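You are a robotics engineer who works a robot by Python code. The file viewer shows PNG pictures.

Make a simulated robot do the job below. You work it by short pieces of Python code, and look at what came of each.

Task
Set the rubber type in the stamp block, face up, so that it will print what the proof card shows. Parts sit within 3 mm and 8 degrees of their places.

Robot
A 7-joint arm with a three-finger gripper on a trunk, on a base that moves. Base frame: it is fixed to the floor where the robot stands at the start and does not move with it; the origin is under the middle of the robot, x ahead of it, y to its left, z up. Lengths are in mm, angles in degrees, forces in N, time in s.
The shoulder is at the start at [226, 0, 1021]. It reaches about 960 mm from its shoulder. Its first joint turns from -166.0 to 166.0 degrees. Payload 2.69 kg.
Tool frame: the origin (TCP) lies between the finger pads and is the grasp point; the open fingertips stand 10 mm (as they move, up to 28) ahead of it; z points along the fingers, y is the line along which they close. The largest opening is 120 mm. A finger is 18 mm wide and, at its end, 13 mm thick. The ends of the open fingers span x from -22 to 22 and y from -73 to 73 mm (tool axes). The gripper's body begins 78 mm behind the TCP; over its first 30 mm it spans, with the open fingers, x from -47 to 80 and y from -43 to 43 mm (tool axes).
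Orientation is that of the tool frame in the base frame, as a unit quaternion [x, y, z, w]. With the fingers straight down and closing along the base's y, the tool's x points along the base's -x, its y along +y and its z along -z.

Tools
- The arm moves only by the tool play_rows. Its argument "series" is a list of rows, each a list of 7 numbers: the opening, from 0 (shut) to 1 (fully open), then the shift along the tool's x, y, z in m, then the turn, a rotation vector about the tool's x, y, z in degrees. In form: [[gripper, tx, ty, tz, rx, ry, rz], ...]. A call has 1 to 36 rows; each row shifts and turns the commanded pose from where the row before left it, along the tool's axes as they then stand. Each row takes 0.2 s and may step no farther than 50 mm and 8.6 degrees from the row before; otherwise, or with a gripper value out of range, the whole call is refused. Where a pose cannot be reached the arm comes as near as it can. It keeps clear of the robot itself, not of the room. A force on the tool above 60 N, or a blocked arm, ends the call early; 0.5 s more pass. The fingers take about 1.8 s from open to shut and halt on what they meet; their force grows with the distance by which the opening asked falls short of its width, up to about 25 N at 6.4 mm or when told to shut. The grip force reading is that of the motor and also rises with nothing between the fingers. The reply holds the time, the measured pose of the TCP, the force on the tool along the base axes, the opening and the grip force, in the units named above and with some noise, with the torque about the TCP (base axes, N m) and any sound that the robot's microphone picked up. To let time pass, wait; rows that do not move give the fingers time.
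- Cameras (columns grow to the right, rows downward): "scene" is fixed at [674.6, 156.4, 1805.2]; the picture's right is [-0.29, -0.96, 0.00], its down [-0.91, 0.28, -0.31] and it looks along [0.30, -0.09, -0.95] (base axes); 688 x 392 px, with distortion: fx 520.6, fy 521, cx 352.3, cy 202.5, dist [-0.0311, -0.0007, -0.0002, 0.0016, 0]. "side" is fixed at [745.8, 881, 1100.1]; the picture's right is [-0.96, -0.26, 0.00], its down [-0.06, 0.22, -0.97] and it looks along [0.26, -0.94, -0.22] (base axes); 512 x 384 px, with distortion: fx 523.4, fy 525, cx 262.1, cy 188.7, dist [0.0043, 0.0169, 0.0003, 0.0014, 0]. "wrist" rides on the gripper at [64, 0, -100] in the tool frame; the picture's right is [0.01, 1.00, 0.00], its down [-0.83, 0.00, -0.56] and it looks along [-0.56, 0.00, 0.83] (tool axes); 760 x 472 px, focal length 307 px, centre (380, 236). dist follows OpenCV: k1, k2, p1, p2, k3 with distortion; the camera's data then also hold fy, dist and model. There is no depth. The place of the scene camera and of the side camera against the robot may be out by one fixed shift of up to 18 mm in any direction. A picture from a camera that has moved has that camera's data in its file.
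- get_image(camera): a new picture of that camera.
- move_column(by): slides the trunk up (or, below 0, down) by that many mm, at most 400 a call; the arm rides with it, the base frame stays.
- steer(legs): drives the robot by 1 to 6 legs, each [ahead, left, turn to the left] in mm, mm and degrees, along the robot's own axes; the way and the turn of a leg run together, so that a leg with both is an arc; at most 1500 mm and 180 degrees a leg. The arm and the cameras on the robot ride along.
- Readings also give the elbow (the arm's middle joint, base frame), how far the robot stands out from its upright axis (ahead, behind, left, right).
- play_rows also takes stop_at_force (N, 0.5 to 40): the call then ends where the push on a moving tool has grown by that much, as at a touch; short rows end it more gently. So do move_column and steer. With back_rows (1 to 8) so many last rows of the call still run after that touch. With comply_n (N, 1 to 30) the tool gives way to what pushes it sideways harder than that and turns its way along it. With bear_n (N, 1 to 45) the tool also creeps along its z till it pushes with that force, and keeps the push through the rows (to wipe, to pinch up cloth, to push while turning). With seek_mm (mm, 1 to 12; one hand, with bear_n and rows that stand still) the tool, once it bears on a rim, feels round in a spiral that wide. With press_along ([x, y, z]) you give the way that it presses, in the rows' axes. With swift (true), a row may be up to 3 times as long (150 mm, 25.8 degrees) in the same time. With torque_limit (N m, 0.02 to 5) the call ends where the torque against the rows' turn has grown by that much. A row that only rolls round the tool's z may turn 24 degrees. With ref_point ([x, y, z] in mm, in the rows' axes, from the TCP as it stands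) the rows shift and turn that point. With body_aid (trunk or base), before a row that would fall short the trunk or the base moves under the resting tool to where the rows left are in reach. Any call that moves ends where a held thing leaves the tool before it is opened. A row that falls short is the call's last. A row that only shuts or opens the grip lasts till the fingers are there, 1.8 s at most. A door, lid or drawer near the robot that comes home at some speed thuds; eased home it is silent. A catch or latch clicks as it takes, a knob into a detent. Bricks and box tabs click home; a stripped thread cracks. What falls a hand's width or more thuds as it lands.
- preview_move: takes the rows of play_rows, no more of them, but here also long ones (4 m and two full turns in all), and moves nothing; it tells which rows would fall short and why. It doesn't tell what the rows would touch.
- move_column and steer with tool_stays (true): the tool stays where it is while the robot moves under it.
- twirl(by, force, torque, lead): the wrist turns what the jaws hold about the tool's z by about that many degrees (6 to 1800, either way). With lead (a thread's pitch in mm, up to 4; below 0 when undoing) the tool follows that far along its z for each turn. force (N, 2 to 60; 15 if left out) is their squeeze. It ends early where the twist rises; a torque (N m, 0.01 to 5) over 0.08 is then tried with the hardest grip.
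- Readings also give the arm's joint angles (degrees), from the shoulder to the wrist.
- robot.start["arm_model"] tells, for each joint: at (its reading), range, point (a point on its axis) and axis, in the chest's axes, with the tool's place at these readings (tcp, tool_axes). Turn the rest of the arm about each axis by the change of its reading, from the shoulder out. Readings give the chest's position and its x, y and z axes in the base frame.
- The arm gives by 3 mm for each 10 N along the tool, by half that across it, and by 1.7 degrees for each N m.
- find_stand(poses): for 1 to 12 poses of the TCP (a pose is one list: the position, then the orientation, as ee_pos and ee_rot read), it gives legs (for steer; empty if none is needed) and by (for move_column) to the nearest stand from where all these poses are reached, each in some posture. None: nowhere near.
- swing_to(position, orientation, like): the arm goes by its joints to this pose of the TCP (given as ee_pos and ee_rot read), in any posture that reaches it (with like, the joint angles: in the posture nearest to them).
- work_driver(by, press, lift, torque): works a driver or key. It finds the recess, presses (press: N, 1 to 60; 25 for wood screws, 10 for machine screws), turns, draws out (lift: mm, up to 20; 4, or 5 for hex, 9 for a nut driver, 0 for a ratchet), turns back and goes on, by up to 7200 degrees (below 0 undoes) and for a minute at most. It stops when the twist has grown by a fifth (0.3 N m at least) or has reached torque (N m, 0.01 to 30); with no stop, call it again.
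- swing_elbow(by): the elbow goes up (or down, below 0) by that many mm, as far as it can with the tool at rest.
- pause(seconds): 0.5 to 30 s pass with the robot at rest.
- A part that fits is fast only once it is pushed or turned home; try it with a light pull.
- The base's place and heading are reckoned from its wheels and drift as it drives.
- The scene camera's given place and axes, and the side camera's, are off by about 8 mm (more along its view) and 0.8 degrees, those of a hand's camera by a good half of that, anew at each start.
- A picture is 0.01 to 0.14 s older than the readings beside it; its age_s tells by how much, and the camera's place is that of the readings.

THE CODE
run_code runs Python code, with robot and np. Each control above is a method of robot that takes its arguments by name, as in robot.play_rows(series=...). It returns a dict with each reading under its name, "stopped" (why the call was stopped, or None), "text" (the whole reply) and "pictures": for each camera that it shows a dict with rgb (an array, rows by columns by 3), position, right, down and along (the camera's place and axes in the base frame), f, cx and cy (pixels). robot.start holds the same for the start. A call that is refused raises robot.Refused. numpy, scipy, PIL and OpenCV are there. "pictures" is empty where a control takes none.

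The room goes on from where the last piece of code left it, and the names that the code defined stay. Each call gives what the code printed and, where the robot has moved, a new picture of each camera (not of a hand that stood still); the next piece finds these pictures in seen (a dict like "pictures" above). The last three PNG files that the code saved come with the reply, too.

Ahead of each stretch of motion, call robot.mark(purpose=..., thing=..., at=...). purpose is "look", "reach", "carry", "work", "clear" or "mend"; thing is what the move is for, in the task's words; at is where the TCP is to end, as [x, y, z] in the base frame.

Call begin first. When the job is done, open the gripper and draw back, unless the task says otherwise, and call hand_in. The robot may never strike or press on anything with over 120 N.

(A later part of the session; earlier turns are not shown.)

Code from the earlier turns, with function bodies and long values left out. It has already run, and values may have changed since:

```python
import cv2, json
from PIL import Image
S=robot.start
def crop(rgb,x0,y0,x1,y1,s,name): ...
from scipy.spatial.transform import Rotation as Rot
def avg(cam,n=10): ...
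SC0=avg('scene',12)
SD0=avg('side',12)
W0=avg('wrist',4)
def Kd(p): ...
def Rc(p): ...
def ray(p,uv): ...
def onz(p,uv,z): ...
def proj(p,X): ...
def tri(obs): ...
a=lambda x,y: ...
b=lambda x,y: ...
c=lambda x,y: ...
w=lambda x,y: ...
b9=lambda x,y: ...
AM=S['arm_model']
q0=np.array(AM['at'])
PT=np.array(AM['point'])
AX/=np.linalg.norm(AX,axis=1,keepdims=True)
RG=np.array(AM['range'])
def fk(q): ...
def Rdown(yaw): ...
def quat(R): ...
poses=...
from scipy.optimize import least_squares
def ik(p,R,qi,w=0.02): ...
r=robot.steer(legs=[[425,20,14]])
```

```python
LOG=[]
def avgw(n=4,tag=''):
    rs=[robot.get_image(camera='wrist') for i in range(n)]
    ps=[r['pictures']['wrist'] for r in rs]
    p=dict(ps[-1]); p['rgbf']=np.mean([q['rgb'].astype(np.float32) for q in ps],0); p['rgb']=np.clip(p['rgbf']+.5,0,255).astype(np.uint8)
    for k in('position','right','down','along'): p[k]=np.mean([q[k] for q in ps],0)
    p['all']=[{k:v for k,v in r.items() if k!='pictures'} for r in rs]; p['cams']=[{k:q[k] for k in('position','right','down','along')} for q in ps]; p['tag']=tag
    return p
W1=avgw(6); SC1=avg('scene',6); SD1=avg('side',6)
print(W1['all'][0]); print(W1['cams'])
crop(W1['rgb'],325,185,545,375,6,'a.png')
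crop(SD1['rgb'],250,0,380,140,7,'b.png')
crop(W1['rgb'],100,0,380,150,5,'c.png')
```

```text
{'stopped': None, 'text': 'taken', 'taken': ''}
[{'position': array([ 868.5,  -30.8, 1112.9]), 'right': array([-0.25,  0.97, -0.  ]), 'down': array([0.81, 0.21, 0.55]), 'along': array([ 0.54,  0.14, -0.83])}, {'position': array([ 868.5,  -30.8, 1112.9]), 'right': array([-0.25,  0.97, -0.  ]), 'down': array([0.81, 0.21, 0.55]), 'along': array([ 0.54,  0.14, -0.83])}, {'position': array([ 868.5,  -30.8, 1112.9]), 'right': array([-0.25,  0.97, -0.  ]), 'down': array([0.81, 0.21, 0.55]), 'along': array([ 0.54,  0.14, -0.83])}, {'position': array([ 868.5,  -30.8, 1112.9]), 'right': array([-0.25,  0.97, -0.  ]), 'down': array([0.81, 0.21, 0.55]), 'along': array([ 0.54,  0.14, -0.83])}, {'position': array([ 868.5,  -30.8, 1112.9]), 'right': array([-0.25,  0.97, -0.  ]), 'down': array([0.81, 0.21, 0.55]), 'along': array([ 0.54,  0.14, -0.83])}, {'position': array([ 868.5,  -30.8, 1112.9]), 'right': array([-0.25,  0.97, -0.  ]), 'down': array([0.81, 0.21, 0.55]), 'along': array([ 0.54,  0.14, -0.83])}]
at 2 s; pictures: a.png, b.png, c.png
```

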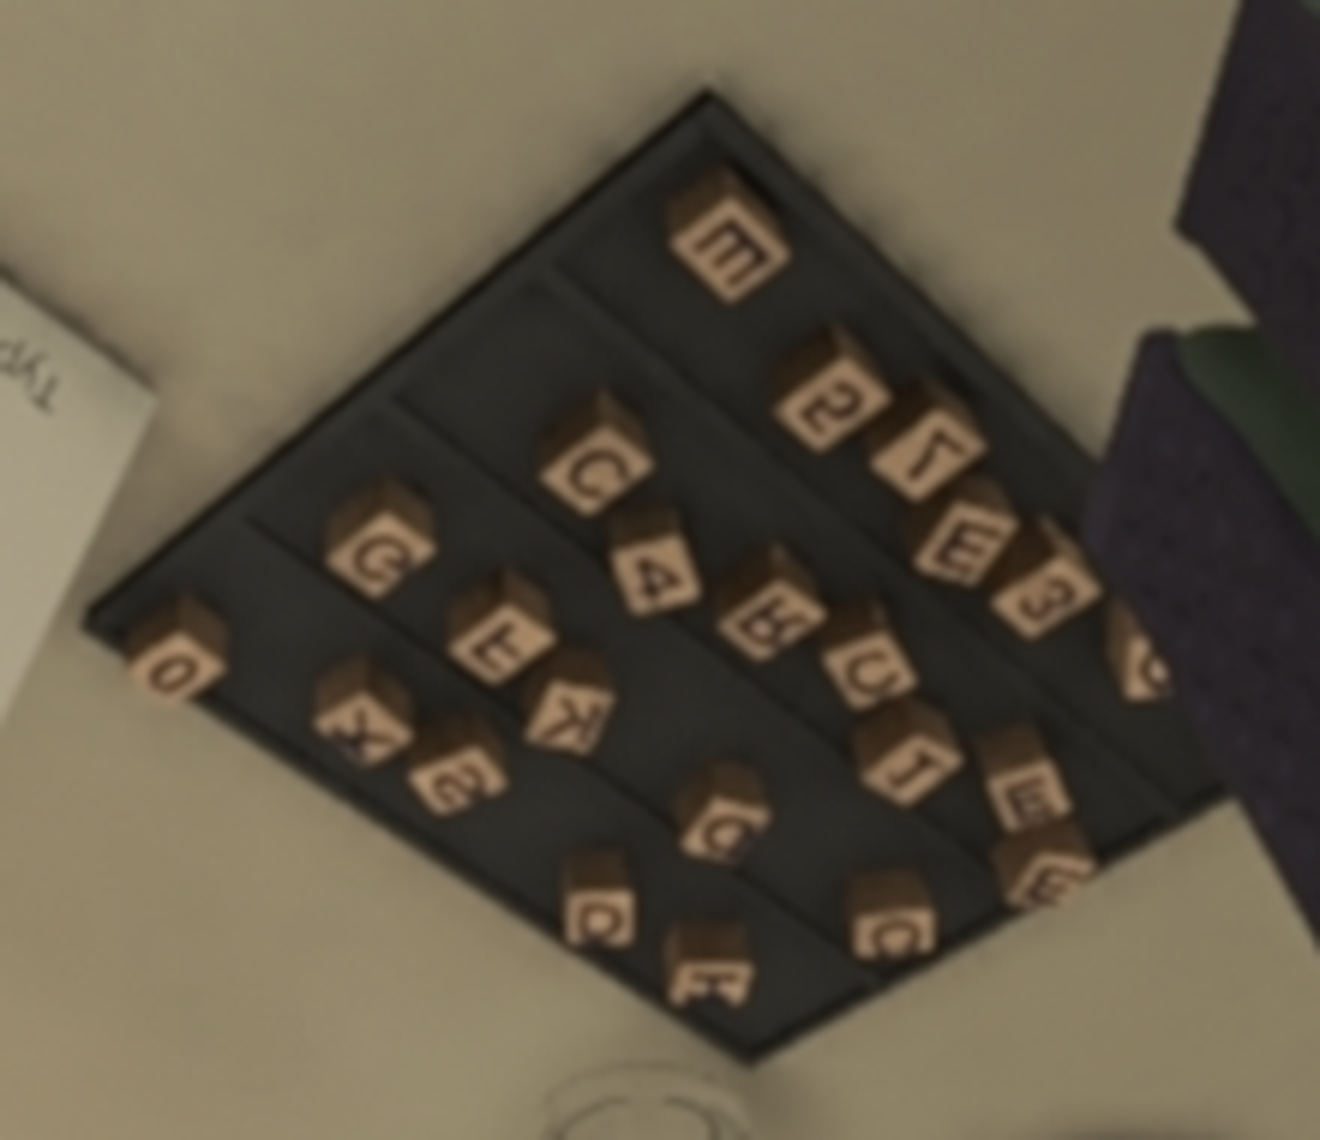

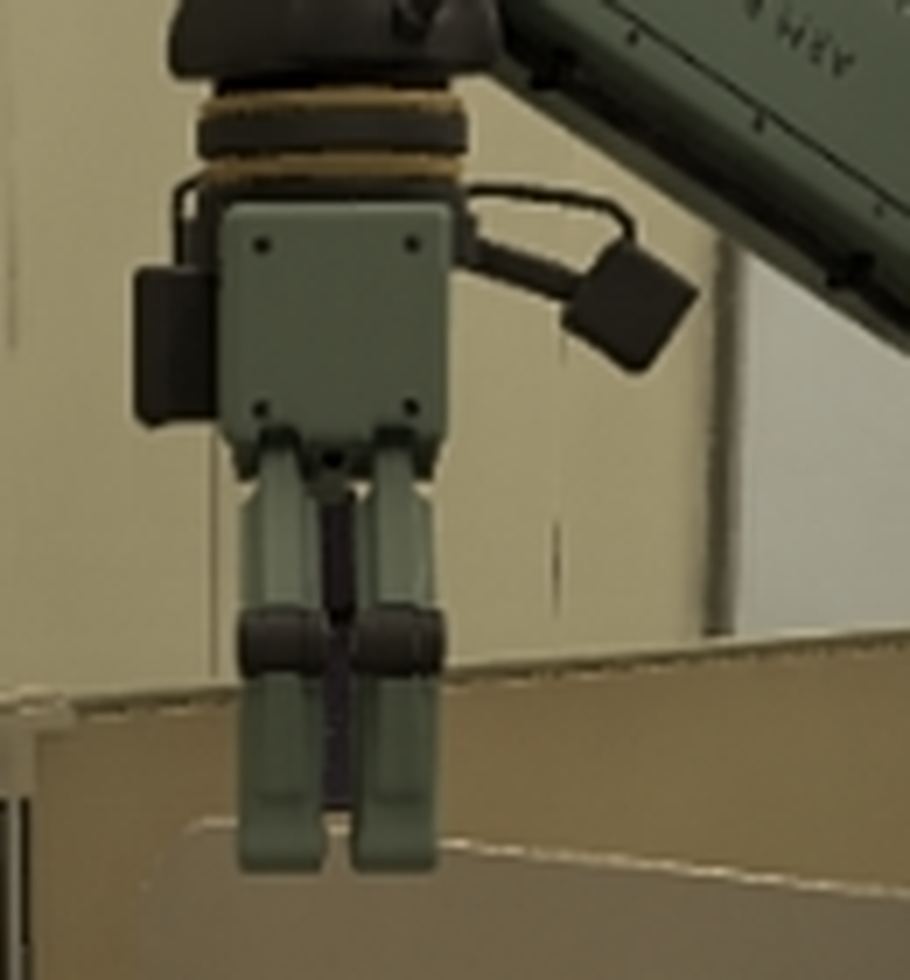

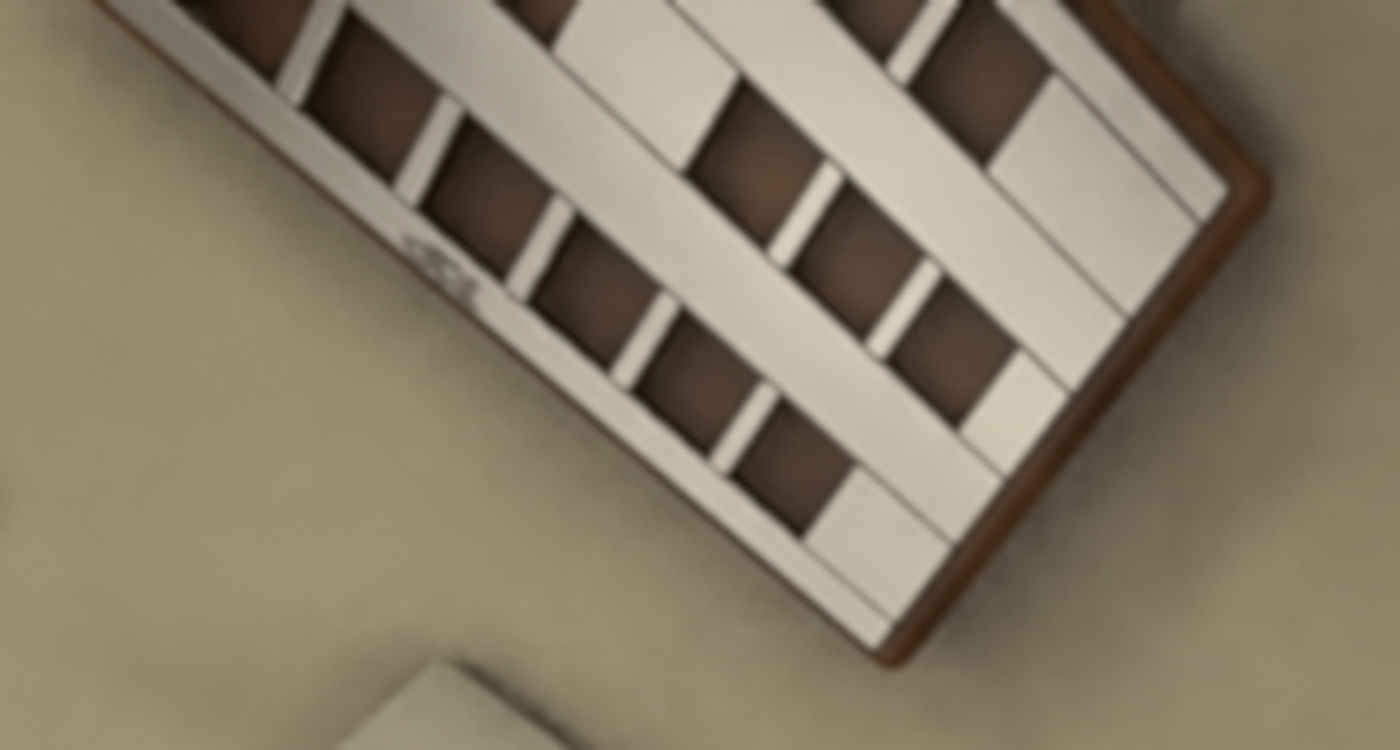

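```python
a8=lambda x,y:(200+x/8-.5,90+y/8-.5); w1=lambda x,y:(325+x/6-.5,185+y/6-.5); w1c=lambda x,y:(100+x/5-.5,y/5-.5)
OB={
'trayFL':dict(sc=a(68,657),sd=c(237,572)),
'trayFR':dict(sc=a(910,850),sd=c(690,398),w1=w1(708,90)),
'trayBL':dict(sc=a(270,73),sd=c(55,433),w1=w1(750,1066)),
'trayBR':dict(sc=a(1067,240),w1=w1(82,626)),
'cardTL':dict(sc=b(100,60),sd=c(494,78),w1=(291,372)),
'cardTR':dict(sc=b(696,181),sd=c(760,35),w1=(50,256)),
'cardBL':dict(sc=b(47,399),sd=c(583,326),w1=w1(155,394)),
'cardBR':dict(sc=b(581,514),sd=c(836,249),w1=w1c(440,660)),
'plFL':dict(sc=b9(132,550),sd=c(980,296),w1=w1c(1229,188)),
'plBL':dict(sc=b9(225,96),sd=c(853,256),w1=w1c(877,652)),
'E':dict(sc=a8(966,865),sd=c(637,376),w1=w1(729,250)),
'0':dict(sc=a8(1138,288),sd=c(466,302),w1=w1(178,672)),
'H':dict(sc=a8(458,190),sd=c(180,393),w1=w1(712,985)),
'5':dict(sc=a8(803,793),sd=c(556,396),w1=w1(832,402)),
'C':dict(sc=a8(935,645),sd=c(540,364),w1=w1(597,468)),
'G':dict(sc=a8(1047,486),sd=c(511,331),w1=w1(380,552)),
}
def adj(p,x):
    q=dict(p); R=Rot.from_rotvec(np.radians(x[3:6])).as_matrix()
    q['position']=np.array(p['position'])+x[:3]
    for k in('right','down','along'): q[k]=R@np.array(p[k])
    return q
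names=list(OB); base=dict(sc=SC0,sd=SD0,w1=W1)
X0=np.array([tri([(base[k],v) for k,v in OB[n].items()])[0] for n in names])
def res(x):
    cs=dict(sc=adj(SC0,x[:6]),sd=adj(SD0,x[6:12]),w1=adj(W1,x[12:18])); X=x[18:].reshape(-1,3); o=[]
    for n,P in zip(names,X):
        for k,v in OB[n].items(): o+=list((proj(cs[k],P)[0]-v)/0.5)
    o+=list(x[:3]/18)+list(x[3:6]/.8)+list(x[6:9]/18)+list(x[9:12]/.8)+list((x[:3]-x[6:9])/8)+list(x[12:15]/3)+list(x[15:18]/.3)
    zi=lambda n:X[names.index(n),2]
    o+=[(zi(n)-zi('E'))/.5 for n in '0H5CG']+[(zi('plFL')-zi('plBL'))/.5]
    return np.array(o)
rr=least_squares(res,np.r_[np.zeros(18),X0.ravel()],loss='soft_l1'); print(rr.x[:18].reshape(3,6),np.sqrt(np.mean(rr.fun**2)))
for n,P in zip(names,rr.x[18:].reshape(-1,3)): print(n,P)
SCa=adj(SC0,rr.x[:6]); SDa=adj(SD0,rr.x[6:12]); W1a=adj(W1,rr.x[12:18])
def rect(p,cen,ang,w,h,s,z,key='rgb'):
    # top-down view; picture right = direction ang (deg), picture up = ang+90
    e1=np.array([np.cos(np.radians(ang)),np.sin(np.radians(ang))]); e2=np.array([-e1[1],e1[0]])
    U,V=np.meshgrid((np.arange(int(w*s))+.5)/s-w/2,h/2-(np.arange(int(h*s))+.5)/s)
    X=np.stack([cen[0]+U*e1[0]+V*e2[0],cen[1]+U*e1[1]+V*e2[1],np.full_like(U,z)],-1)
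    Xc=(X-p['position'])@Rc(p).T; x=Xc[...,0]/Xc[...,2]; y=Xc[...,1]/Xc[...,2]
    K,d=Kd(p); r2=x*x+y*y; k=1+d[0]*r2+d[1]*r2*r2
    xd=x*k+2*d[2]*x*y+d[3]*(r2+2*x*x); yd=y*k+d[2]*(r2+2*y*y)+2*d[3]*x*y
    return cv2.remap(p[key],(K[0,0]*xd+K[0,2]).astype(np.float32),(K[1,1]*yd+K[1,2]).astype(np.float32),cv2.INTER_CUBIC)
zt=rr.x[18:].reshape(-1,3)[names.index('E'),2]; zp=rr.x[18:].reshape(-1,3)[names.index('plFL'),2]
Image.fromarray(rect(SCa,(1160,160),-120,300,240,4,zt)).save('a.png')
Image.fromarray(rect(W1a,(1160,160),-120,300,240,4,zt)).save('b.png')
Image.fromarray(np.vstack([rect(SCa,(865,-160),-120,220,140,5,zp),rect(W1a,(865,-160),-120,220,140,5,zp)])).save('c.png')
```

```text
[[  2.62 -11.85   9.57  -0.49  -0.76   0.77]
 [ -2.24 -10.35   9.58   0.83  -0.08   0.31]
 [ -0.01   0.53  -0.48  -0.    -0.04  -0.31]] 0.5160363984050113
trayFL [1154.25  324.36  761.61]
trayFR [1021.08   89.23  763.17]
trayBL [1337.34  221.37  763.24]
trayBR [1205.14  -12.94  762.99]
cardTL [1201.93  -49.36  910.07]
cardTR [1084.27 -256.57  911.3 ]
cardBL [1128.71   -8.45  761.76]
cardBR [1012.95 -218.22  759.01]
plFL [880.37 -59.85 787.35]
plBL [ 977.12 -115.6   787.48]
E [1048.95  101.48  778.16]
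0 [1199.67   12.17  778.29]
H [1283.45  186.35  778.09]
5 [1081.18  138.42  778.17]
C [1111.92   93.39  778.01]
G [1149.22   51.61  778.08]
at 2 s; pictures: a.png, b.png, c.png
```

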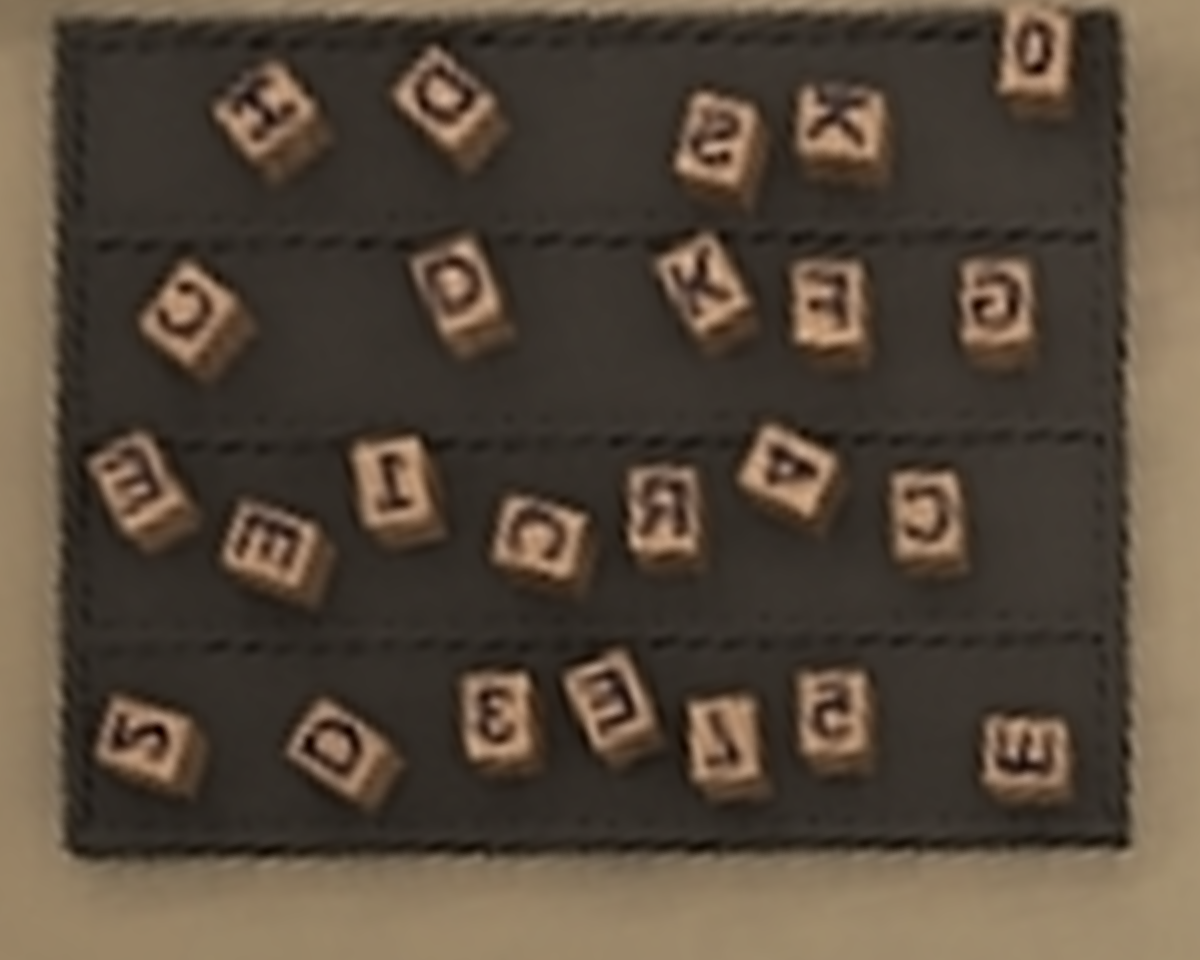

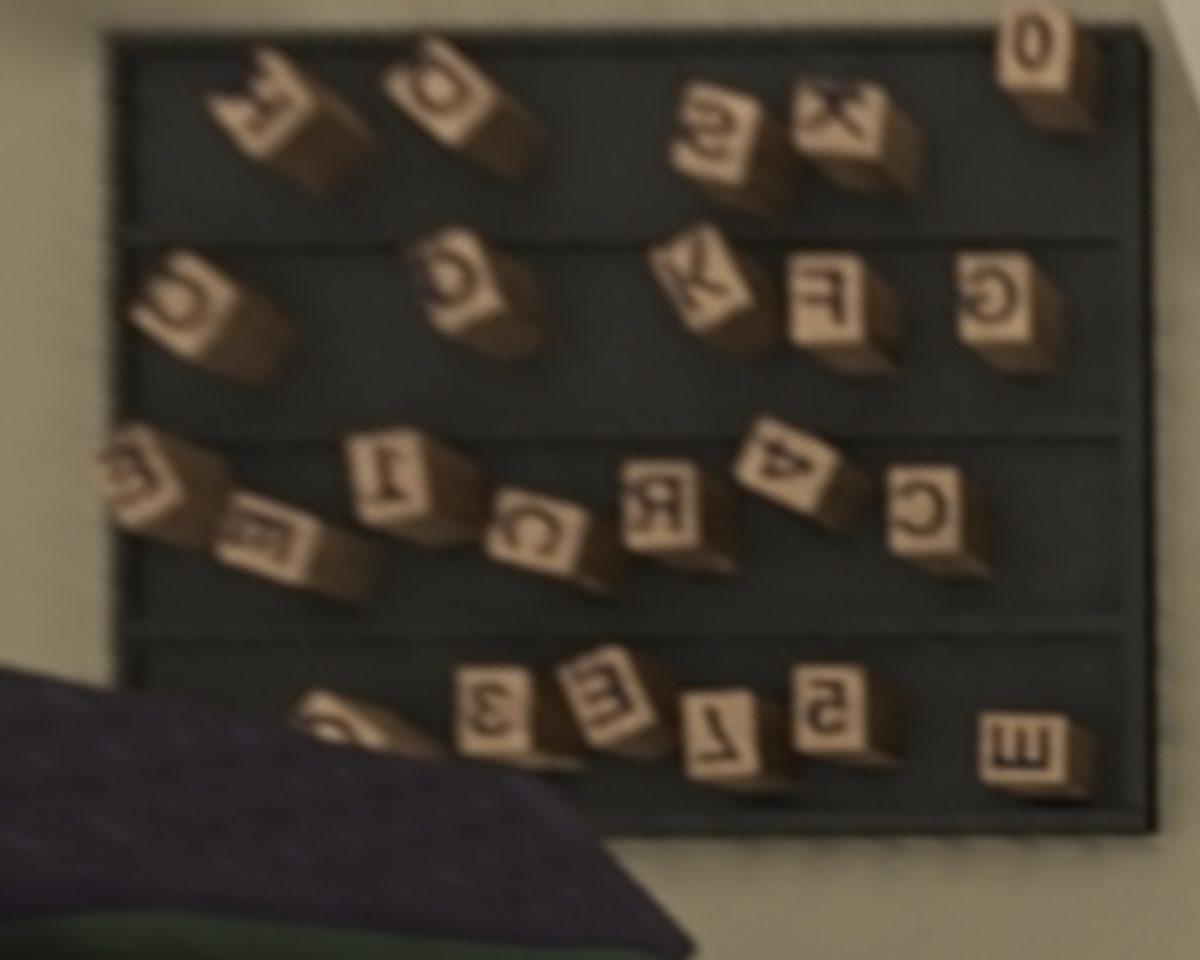

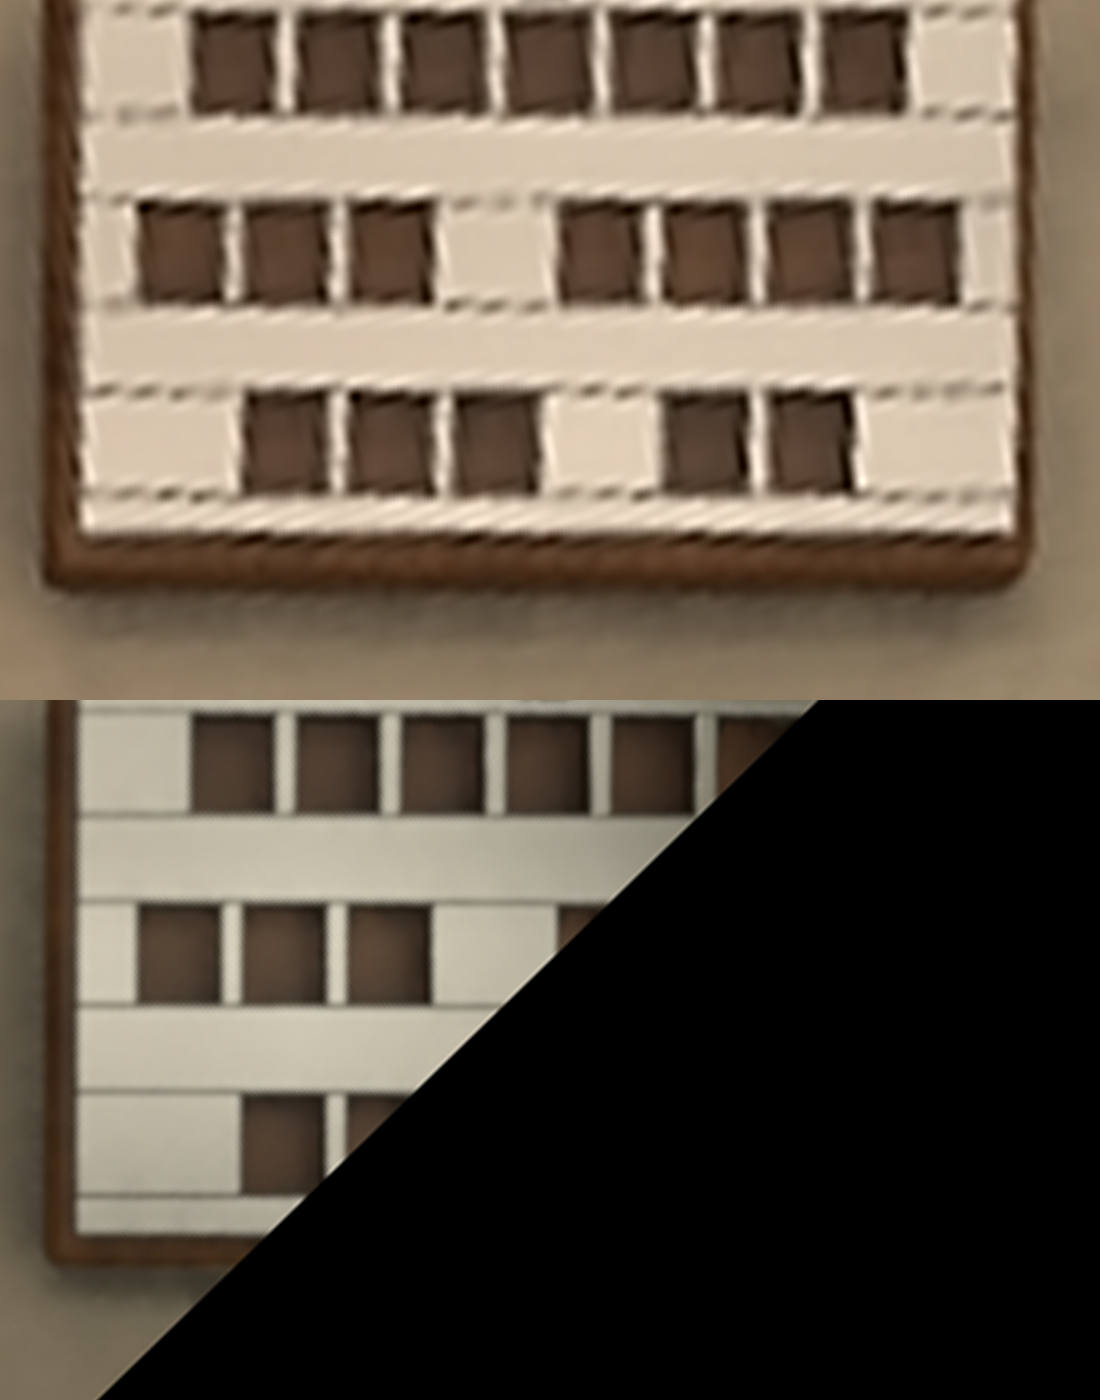

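```python
CUR={}
def upd(r):
    CUR['r']=r; CUR['p']=np.array(r['ee_pos'],float); CUR['R']=Rot.from_quat(r['ee_rot']).as_matrix(); CUR['q']=np.array(r['joint angles'])
    y=CUR['R'][:,1]; yw=np.degrees(np.arctan2(y[1],y[0])); ref=CUR.get('yaw_cmd',104.); CUR['yaw']=ref+(yw-ref+180)%360-180
upd(r); CUR['g']=1.0
def mkrows(p0,R0,poses,gs):
    rows=[];p,R=np.array(p0,float),R0
    for (P,Q),g in zip(poses,gs):
        rows.append([float(g)]+[float(v) for v in R.T@(P-p)/1000]+[float(v) for v in np.degrees(Rot.from_matrix(R.T@Q).as_rotvec())]); p,R=np.array(P,float),Q
    return rows
def ease(n,k=0.3):
    t=(np.arange(n)+.5)/n; v=np.minimum(1,np.minimum(t,1-t)/k); v=np.sin(v*np.pi/2); return np.cumsum(v)/v.sum()
def brief(r):
    return {k:r.get(k) for k in('t','stopped','ee_pos','wrist_force','grip_width','gripper_force','joint angles','elbow')}
p0=CUR['p'];R0=CUR['R'];p1=np.array([1040,72,905.]);y0=CUR['yaw'];y1=50
ss=ease(10); E0=Rot.from_matrix(R0@Rdown(y0).T).as_rotvec()
poses=[(p0+(p1-p0)*s,Rot.from_rotvec(E0*(1-s)).as_matrix()@Rdown(y0+(y1-y0)*s)) for s in ss]
rows=mkrows(p0,R0,poses,[0.22]*10)
print(robot.preview_move(series=rows)['text'])
robot.mark(purpose="reach",thing="rubber type C",at=[1112,93,800])
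r=robot.play_rows(series=rows); CUR['yaw_cmd']=y1; upd(r); CUR['g']=0.22
print(r['text']); print(list(r['pictures']))
```

```text
every row is in reach
t: 5.5
ee_pos: [1039.2, 72.2, 905.7]
ee_rot: [0.343, 0.939, -0.001, 0.003]
wrist_force: [-0.1, -0.4, 0.6]
ft_torque: [0.03, 0.01, 0.01]
grip_width: 25.8
gripper_force: 0.0
joint angles: [86.0, 104.5, -78.1, 121.9, -71.8, 92.0, -87.8]
elbow: [790.5, -190.6, 1118.3]
joints allow a turn about the tool's z of: [60.0, -80.0]
trunk travel left (down, up): [-598.0, 15.0]
robot x, y, heading: [430.2, 75.4, 14.2]
stands out: [640.0, 306.0, 306.0, 418.0]
chest position: [551.5, 103.4, 1020.4]
chest axes: [[0.9695, 0.2452, 0.0], [-0.2452, 0.9695, 0.0], [0.0, 0.0, 1.0]]
[]
at 6 s; pictures: scene, wrist, side
```

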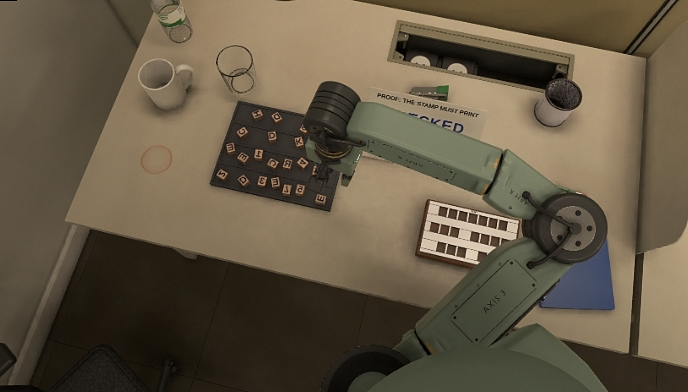

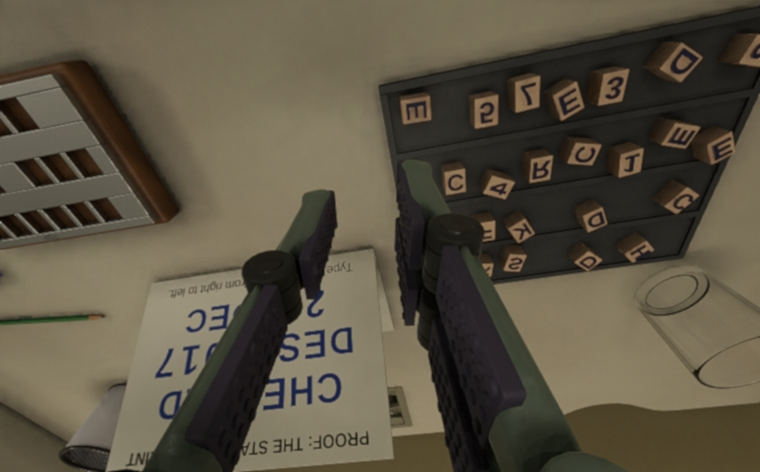

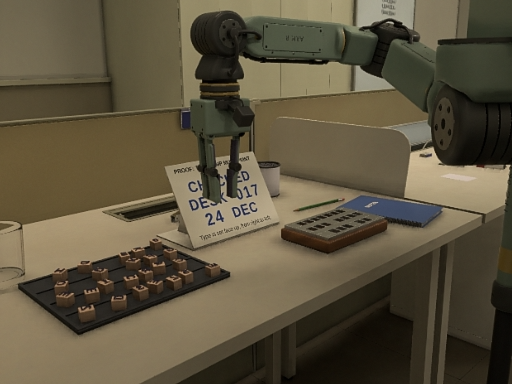

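```python
W2=avgw(6); SD2=avg('side',8); SC2=avg('scene',4)
def gam(x,g=.7): return np.clip((np.asarray(x,float)/255)**g*255*1.1,0,255).astype(np.uint8)
print(W2['cams'][0], seen['wrist']['position'])
crop(gam(W2['rgbf']),280,140,500,340,5,'a.png')
Image.fromarray(gam(rect(W2,(1160,160),-120,300,240,4,zt))).save('b.png')
crop(gam(SD2['rgbf']),180,90,270,215,8,'c.png')
```

```text
{'position': array([ 988.6,  113.7, 1006.4]), 'right': array([0.64, 0.77, 0.  ]), 'down': array([ 0.63, -0.53,  0.56]), 'along': array([ 0.43, -0.36, -0.83])} [ 988.6  113.7 1006.4]
at 6 s; pictures: a.png, b.png, c.png
```

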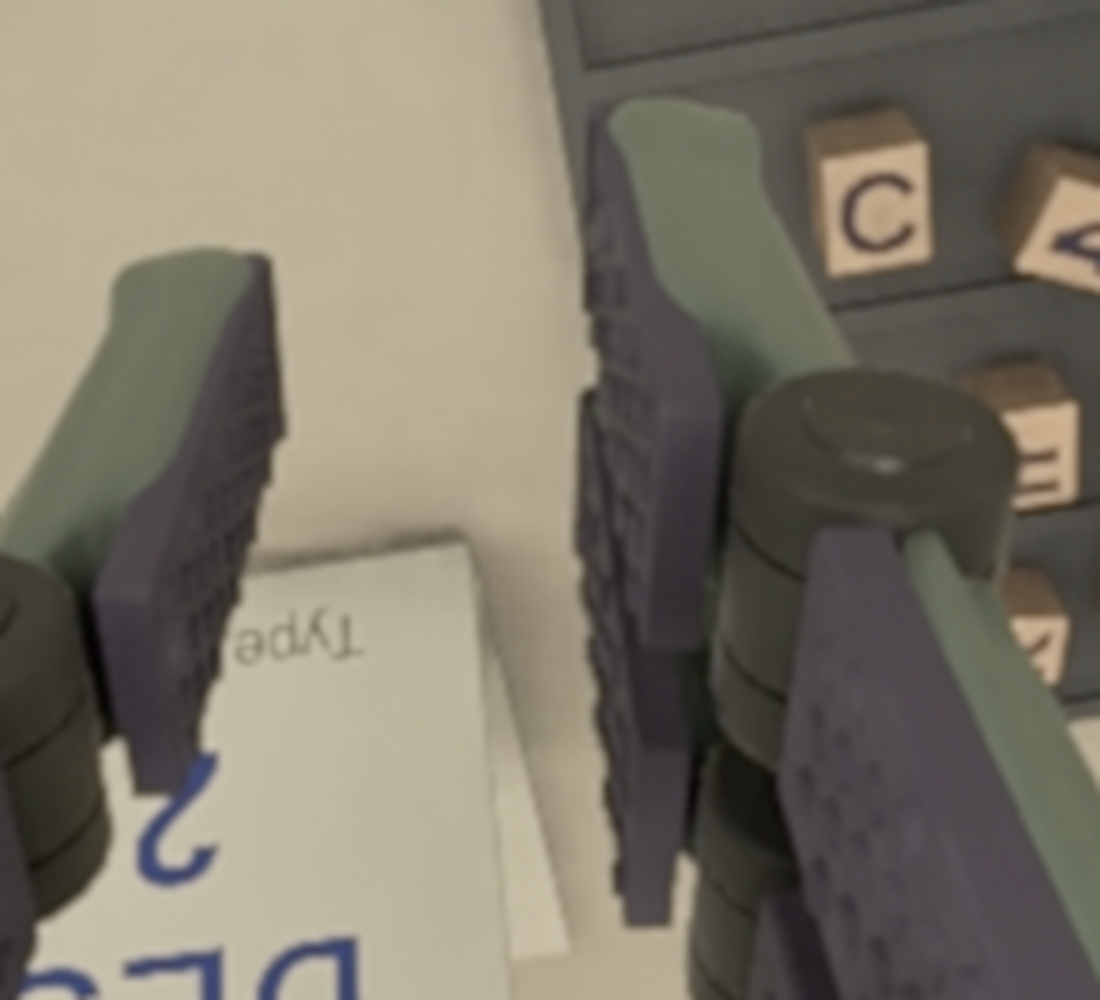

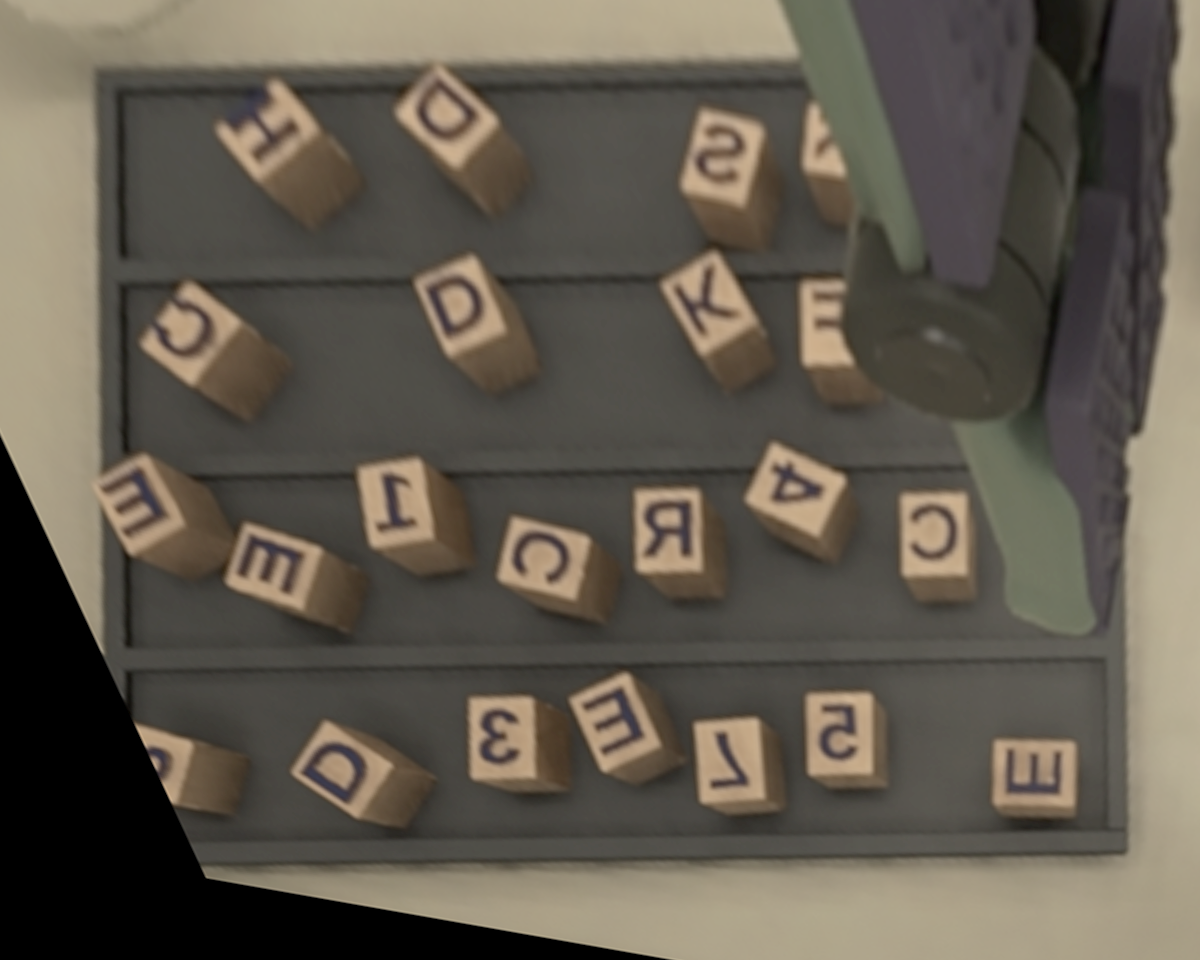

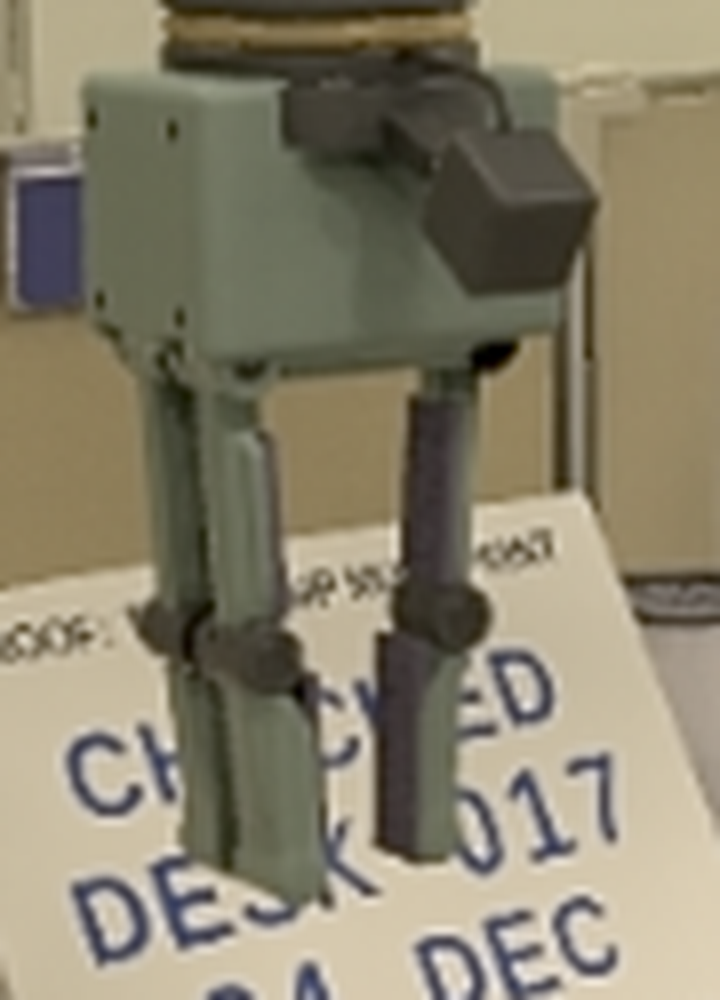

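```python
from scipy import ndimage as ndi
E1=np.array([-.5,-np.sqrt(3)/2]); E2=np.array([np.sqrt(3)/2,-.5])
def pix2w(x,y): return np.array([1160,160])+E1*(x/4-150)+E2*(120-y/4)
# name: (px,py in scene-rectified picture, glyph-up angle in desk frame)
ini={'H':(265,110,36),'Da':(440,92,-48),'S':(715,138,77),'Ka':(835,117,178),'0':(1035,48,88),
'Ca':(185,310,52),'Db':(452,282,-65),'Kb':(700,280,-55),'F':(822,300,90),'G':(993,300,90),
'Ea':(133,478,122),'Eb':(266,540,163),'1':(385,477,100),'Cb':(535,537,165),'R':(660,505,90),'4':(785,463,-28),'Cc':(922,512,90),
'2':(140,737,-20),'Dc':(333,742,-35),'3':(493,712,90),'Ec':(605,695,118),'7':(720,735,-87),'5':(828,710,90),'Ed':(1020,748,0)}
PC={k:np.r_[pix2w(x,y),a_-120] for k,(x,y,a_) in ini.items()}   # x,y,glyph-up azimuth in base
# nominal hand-eye
def campose(p): return np.array(p['position'],float),Rc(p).T
for p,rr_ in((W0,S),(W2,CUR['r'])):
    t,R=campose(p); Rt=Rot.from_quat(rr_['ee_rot']).as_matrix(); print(Rt.T@(t-rr_['ee_pos']),np.round(Rt.T@R,4).tolist())
np.set_printoptions(precision=4)
print(np.array(W0['right']),np.array(W0['down']),np.array(W0['along']),W0['f'])
print(Rot.from_quat(S['ee_rot']).as_matrix())
np.set_printoptions(precision=2)
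import os,glob
print(glob.glob('/usr/share/fonts/**/*.ttf',recursive=True)[:40])
```

```text
[  63.4    0.6 -100.1] [[0.0051, -0.8308, -0.5566], [1.0, 0.0046, 0.0022], [0.0006, -0.5566, 0.8308]]
[  64.8    -0.87 -101.11] [[0.0029, -0.8305, -0.557], [1.0, 0.0005, 0.0046], [-0.0035, -0.5571, 0.8304]]
[-0.0051  1.      0.0014] [0.8308 0.0035 0.5566] [ 0.5566  0.0039 -0.8308] 307.4
[[-1.     0.     0.   ]
 [ 0.     1.     0.002]
 [ 0.     0.002 -1.   ]]
[]
at 6 s; pictures: none, as the robot has not moved
```

```python
def capply(p,d):  # d: shift (mm) and turn (deg) in the camera's own axes
    t,R=campose(p); U,_,Vt=np.linalg.svd(R); R=U@Vt
    R2=R@Rot.from_rotvec(np.radians(d[3:6])).as_matrix(); q=dict(p); q['position']=t+R@d[:3]; q['right'],q['down'],q['along']=R2.T; return q
def pj(p,X):
    if 'dist' in p: return proj(p,X)
    Xc=(np.asarray(X,float).reshape(-1,3)-p['position'])@Rc(p).T
    return Xc[:,:2]/Xc[:,2:]*p['f']+[p['cx'],p['cy']]
def rectpts(n=7,m=.75):
    t=np.linspace(-m,m,n); o=np.ones(n)
    ab=np.r_[np.c_[o,t],np.c_[-o,t],np.c_[t,o],np.c_[t,-o]]; nn=np.r_[np.c_[o,0*o],np.c_[-o,0*o],np.c_[0*o,o],np.c_[0*o,-o]]; return ab,nn
AB,NN=rectpts()
def rectX(pose,L,Wd,z,ab):  # a along glyph-up (L), b across (Wd)
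    th=np.radians(pose[2]); e=np.array([np.cos(th),np.sin(th)]); f=np.array([-e[1],e[0]])
    xy=np.asarray(pose[:2])+ab[:,:1]*L/2*e+ab[:,1:]*Wd/2*f; return np.c_[xy,np.full(len(xy),z)]
def edges(p,img,X,Xn,Xt,rng,sign,thr):
    # X points, Xn = X+1mm outward, Xt = X+1mm along edge; sign=+1: brighter outside
    u=pj(p,X); t=pj(p,Xt)-u; t/=np.linalg.norm(t,axis=1,keepdims=True); n=np.c_[-t[:,1],t[:,0]]; n*=np.sign(np.sum(n*(pj(p,Xn)-u),1))[:,None]
    s=np.arange(-rng-1,rng+1.01,.25); prof=0
    for k in(-1,0,1):
        P=u[:,None]+s[None,:,None]*n[:,None]+k*t[:,None]; prof=prof+ndi.map_coordinates(img,[P[...,1],P[...,0]],order=3,mode='nearest',prefilter=False)/3
    g=sign*np.gradient(prof,.25,axis=1); gi=g[:,4:-4]; i=gi.argmax(1)+4; k=np.arange(len(i))
    y0,y1,y2=g[k,i-1],g[k,i],g[k,i+1]; den=y0-2*y1+y2; off=s[i]+.25*.5*(y0-y2)/np.where(den<-1e-9,den,-1e9)
    ok=(y1>thr)&(i>4)&(i<len(s)-5)&(u[:,0]>4)&(u[:,0]<img.shape[1]-5)&(u[:,1]>4)&(u[:,1]<img.shape[0]-5)
    inn=prof[k,np.clip(i-8,0,len(s)-1)]; out=prof[k,np.clip(i+8,0,len(s)-1)]
    return u+off[:,None]*n,n,ok,inn,out,off
def chan(p,c):
    key='ch%d'%c
    if key not in p: p[key]=np.asarray(p['rgbf'][...,c],np.float32)
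    return p[key]
def piece_edges(p,pose,rng,z=None):
    z=G['zt'] if z is None else z
    L,Wd=G['L'],G['W']; sc_=np.array([2/L,2/Wd])
    X=rectX(pose,L,Wd,z,AB); Xn=rectX(pose,L,Wd,z,AB+NN*sc_); Xt=rectX(pose,L,Wd,z,AB+NN[:,::-1]*sc_)
    m,n,ok,inn,out,off=edges(p,chan(p,0),X,Xn,Xt,rng,-1,5)
    if ok.sum()>3: ok&=(inn>.86*np.percentile(inn[ok],80))&(inn>85)
    return m,n,ok
def fit_piece(p,pose,rngs=(5,3,2),z=None):
    z=G['zt'] if z is None else z; pose=np.array(pose,float)
    for rng in rngs:
        m,n,ok=piece_edges(p,pose,rng,z)
        if ok.sum()<8: return pose,0,9,None
        pr=pose.copy()
        f=lambda x:np.r_[np.sum((pj(p,rectX(x,G['L'],G['W'],z,AB))-m)*n,1)[ok],.02*(x-pr)]
        s_=least_squares(f,pose,loss='soft_l1',f_scale=.4); pose=s_.x
    cnt=ok.reshape(4,-1).sum(1)
    return pose,cnt,np.sqrt(np.mean(s_.fun[:-3]**2)),(m,n,ok)
G=dict(zt=zt,L=20.,W=17.,zp=zp,PL=20.5,PW=17.5,pu=21.,pv=38.)
for p in(W1,W2): chan(p,0)
F1={};F2={}
for k,v in PC.items():
    F1[k]=fit_piece(W1,v,(3,2,2)); v2=v+np.r_[-5.5*E2+1.5*E1,0]; F2[k]=fit_piece(W2,v2,(4,3,2))
    print(k,v,F1[k][:3],F2[k][:3])
def overlay(p,polys,box,s,name=None,g=.7):
    x0,y0,x1,y1=box; im=np.array(Image.fromarray(gam(p['rgbf'],g)[y0:y1,x0:x1]).resize(((x1-x0)*s,(y1-y0)*s),Image.BICUBIC))
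    for X,col in polys:
        u=(pj(p,X)+.5-[x0,y0])*s-.5
        if np.abs(u).max()<1e4: cv2.polylines(im,[(u*16).astype(np.int32)],True,col,1,cv2.LINE_AA,4)
    if name: Image.fromarray(im).save(name)
    return im
CR=np.array([[1,1],[1,-1],[-1,-1],[-1,1.]])
overlay(W2,[(rectX(F2[k][0],G['L'],G['W'],zt,CR),(0,255,0)) for k in PC],(380,20,760,290),4,'a.png');
```

```text
H [1281.98  186.28  -84.  ] (array([1280.74,  187.52,  -79.39]), array([6, 6, 5, 3]), np.float64(0.4112344527544093)) (array([1272.93,  187.43,  -80.79]), array([5, 5, 4, 0]), np.float64(0.38570997276486213))
Da [1264.    146.14 -168.  ] (array([1261.46,  146.9 , -161.79]), array([7, 3, 6, 7]), np.float64(0.5936506336918608)) (array([1257.34,  147.6 , -162.91]), array([7, 2, 2, 6]), np.float64(0.2845377528071881))
S [1219.67   92.35  -43.  ] (array([1219.54,   92.88,  -45.2 ]), array([7, 7, 2, 7]), np.float64(0.4077159884818446)) (array([1214.35,   93.29,  -44.32]), array([4, 7, 5, 7]), np.float64(0.2540414531390216))
Ka [1209.22   63.75   58.  ] (array([1207.73,   64.53,   55.92]), array([5, 6, 6, 1]), np.float64(0.3666279124351184)) (array([1202.6 ,   64.55,   53.58]), array([7, 0, 3, 0]), np.float64(0.038507112994229244))
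0 [1199.16   11.82  -32.  ] (array([1198.96,   13.06,  -33.34]), array([1, 6, 3, 7]), np.float64(0.15132997884812904)) (array([1193.64,   13.27,  -32.  ]), 0, 9)
Ca [1248.68  228.6   -68.  ] (array([1248.21,  229.48,  -65.9 ]), array([6, 6, 5, 4]), np.float64(0.4301373220236478)) (array([1243.  ,  230.32,  -68.1 ]), array([7, 6, 4, 4]), np.float64(0.31746246485015156))
Db [1221.37  167.29 -185.  ] (array([1219.75,  167.43, -190.74]), array([6, 2, 5, 5]), np.float64(0.7635809436844754)) (array([1214.78,  168.64, -186.  ]), array([7, 2, 7, 1]), np.float64(0.2747015501774789))
Kb [1190.8   113.35 -175.  ] (array([1189.47,  114.02, -182.93]), array([6, 2, 6, 0]), np.float64(0.2924602732693965)) (array([1184.38,  114.32, -179.8 ]), array([7, 3, 7, 5]), np.float64(0.26011964012483013))
F [1171.22   89.44  -30.  ] (array([1169.77,   89.93,  -26.34]), array([2, 7, 7, 6]), np.float64(0.302605311041114)) (array([1164.16,   89.54,  -28.86]), array([0, 5, 7, 0]), np.float64(0.03618996645180274))
G [1149.85   52.41  -30.  ] (array([1149.32,   52.99,  -28.11]), array([4, 7, 3, 6]), np.float64(0.35626104731890906)) (array([1144.33,   53.86,  -30.  ]), 0, 9)
Ea [1218.81  260.86    2.  ] (array([1216.44,  261.43,    0.41]), array([0, 7, 2, 2]), np.float64(0.1334106156331653)) (array([1212.26,  263.  ,   -1.43]), array([2, 7, 6, 7]), np.float64(0.6506012804659433))
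Eb [1188.76  239.81   43.  ] (array([1186.48,  239.94,   41.39]), array([2, 7, 7, 3]), np.float64(0.2829293746694375)) (array([1181.94,  241.32,   41.84]), array([1, 7, 7, 7]), np.float64(0.34410492083919786))
1 [1187.52  206.17  -20.  ] (array([1185.8 ,  206.68,  -21.9 ]), array([5, 6, 7, 7]), np.float64(0.32785763299403514)) (array([1180.44,  207.11,  -20.45]), array([6, 7, 7, 7]), np.float64(0.38866902004831116))
Cb [1155.78  181.2    45.  ] (array([1154.89,  181.07,   45.4 ]), array([2, 7, 7, 3]), np.float64(0.2969729775034532)) (array([1150.13,  181.84,   45.94]), array([7, 7, 7, 4]), np.float64(0.34580855963833323))
R [1147.09  150.13  -30.  ] (array([1145.95,  151.16,  -29.69]), array([6, 7, 3, 3]), np.float64(0.481857385220897)) (array([1140.39,  151.45,  -29.38]), array([7, 7, 5, 4]), np.float64(0.3748323550146322))
4 [1140.56  117.82 -148.  ] (array([1138.94,  118.77, -145.63]), array([7, 5, 7, 7]), np.float64(0.281955746129113)) (array([1133.46,  118.93, -145.55]), array([7, 7, 7, 7]), np.float64(0.308607464658709))
Cc [1112.82   94.28  -30.  ] (array([1112.31,   94.51,  -28.64]), array([7, 7, 5, 5]), np.float64(0.3241768272605035)) (array([1106.38,   94.44,  -29.11]), array([7, 7, 7, 7]), np.float64(0.34446771284457817))
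2 [1161.86  291.72 -140.  ] (array([1161.86,  291.72, -140.  ]), 0, 9) (array([1155.37,  293.5 , -136.63]), array([6, 0, 5, 0]), np.float64(0.09511083151879161))
Dc [1136.65  250.56 -155.  ] (array([1136.  ,  251.42, -155.11]), array([1, 2, 7, 0]), np.float64(0.16602599308331076)) (array([1129.64,  251.97, -153.42]), array([7, 4, 7, 7]), np.float64(0.7149872459181306))
3 [1123.15  212.17  -30.  ] (array([1121.92,  212.69,  -30.29]), array([6, 6, 2, 7]), np.float64(0.3994150457465215)) (array([1116.33,  213.4 ,  -28.46]), array([7, 7, 7, 7]), np.float64(0.4584919481717697))
Ec [1112.83  185.79   -2.  ] (array([1110.69,  186.59,   -3.74]), array([2, 7, 7, 7]), np.float64(0.2866080079917722)) (array([1105.63,  186.98,   -5.34]), array([7, 7, 7, 7]), np.float64(0.49534685324867506))
7 [1089.79  165.89 -207.  ] (array([1088.77,  166.62, -205.94]), array([6, 6, 7, 5]), np.float64(0.3075841425935074)) (array([1083.03,  166.98, -205.46]), array([7, 7, 7, 7]), np.float64(0.439171259114486))
5 [1081.7   139.39  -30.  ] (array([1080.85,  139.66,  -29.5 ]), array([6, 6, 5, 7]), np.float64(0.32120716868986754)) (array([1075.05,  139.81,  -28.91]), array([7, 7, 7, 7]), np.float64(0.38362703694498806))
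Ed [1049.48  102.57 -120.  ] (array([1047.89,  102.2 , -120.66]), array([7, 2, 7, 7]), np.float64(0.23585023874904557)) (array([1042.29,  102.5 , -121.01]), array([7, 7, 7, 7]), np.float64(0.4946975292594962))
at 6 s; pictures: a.png
```

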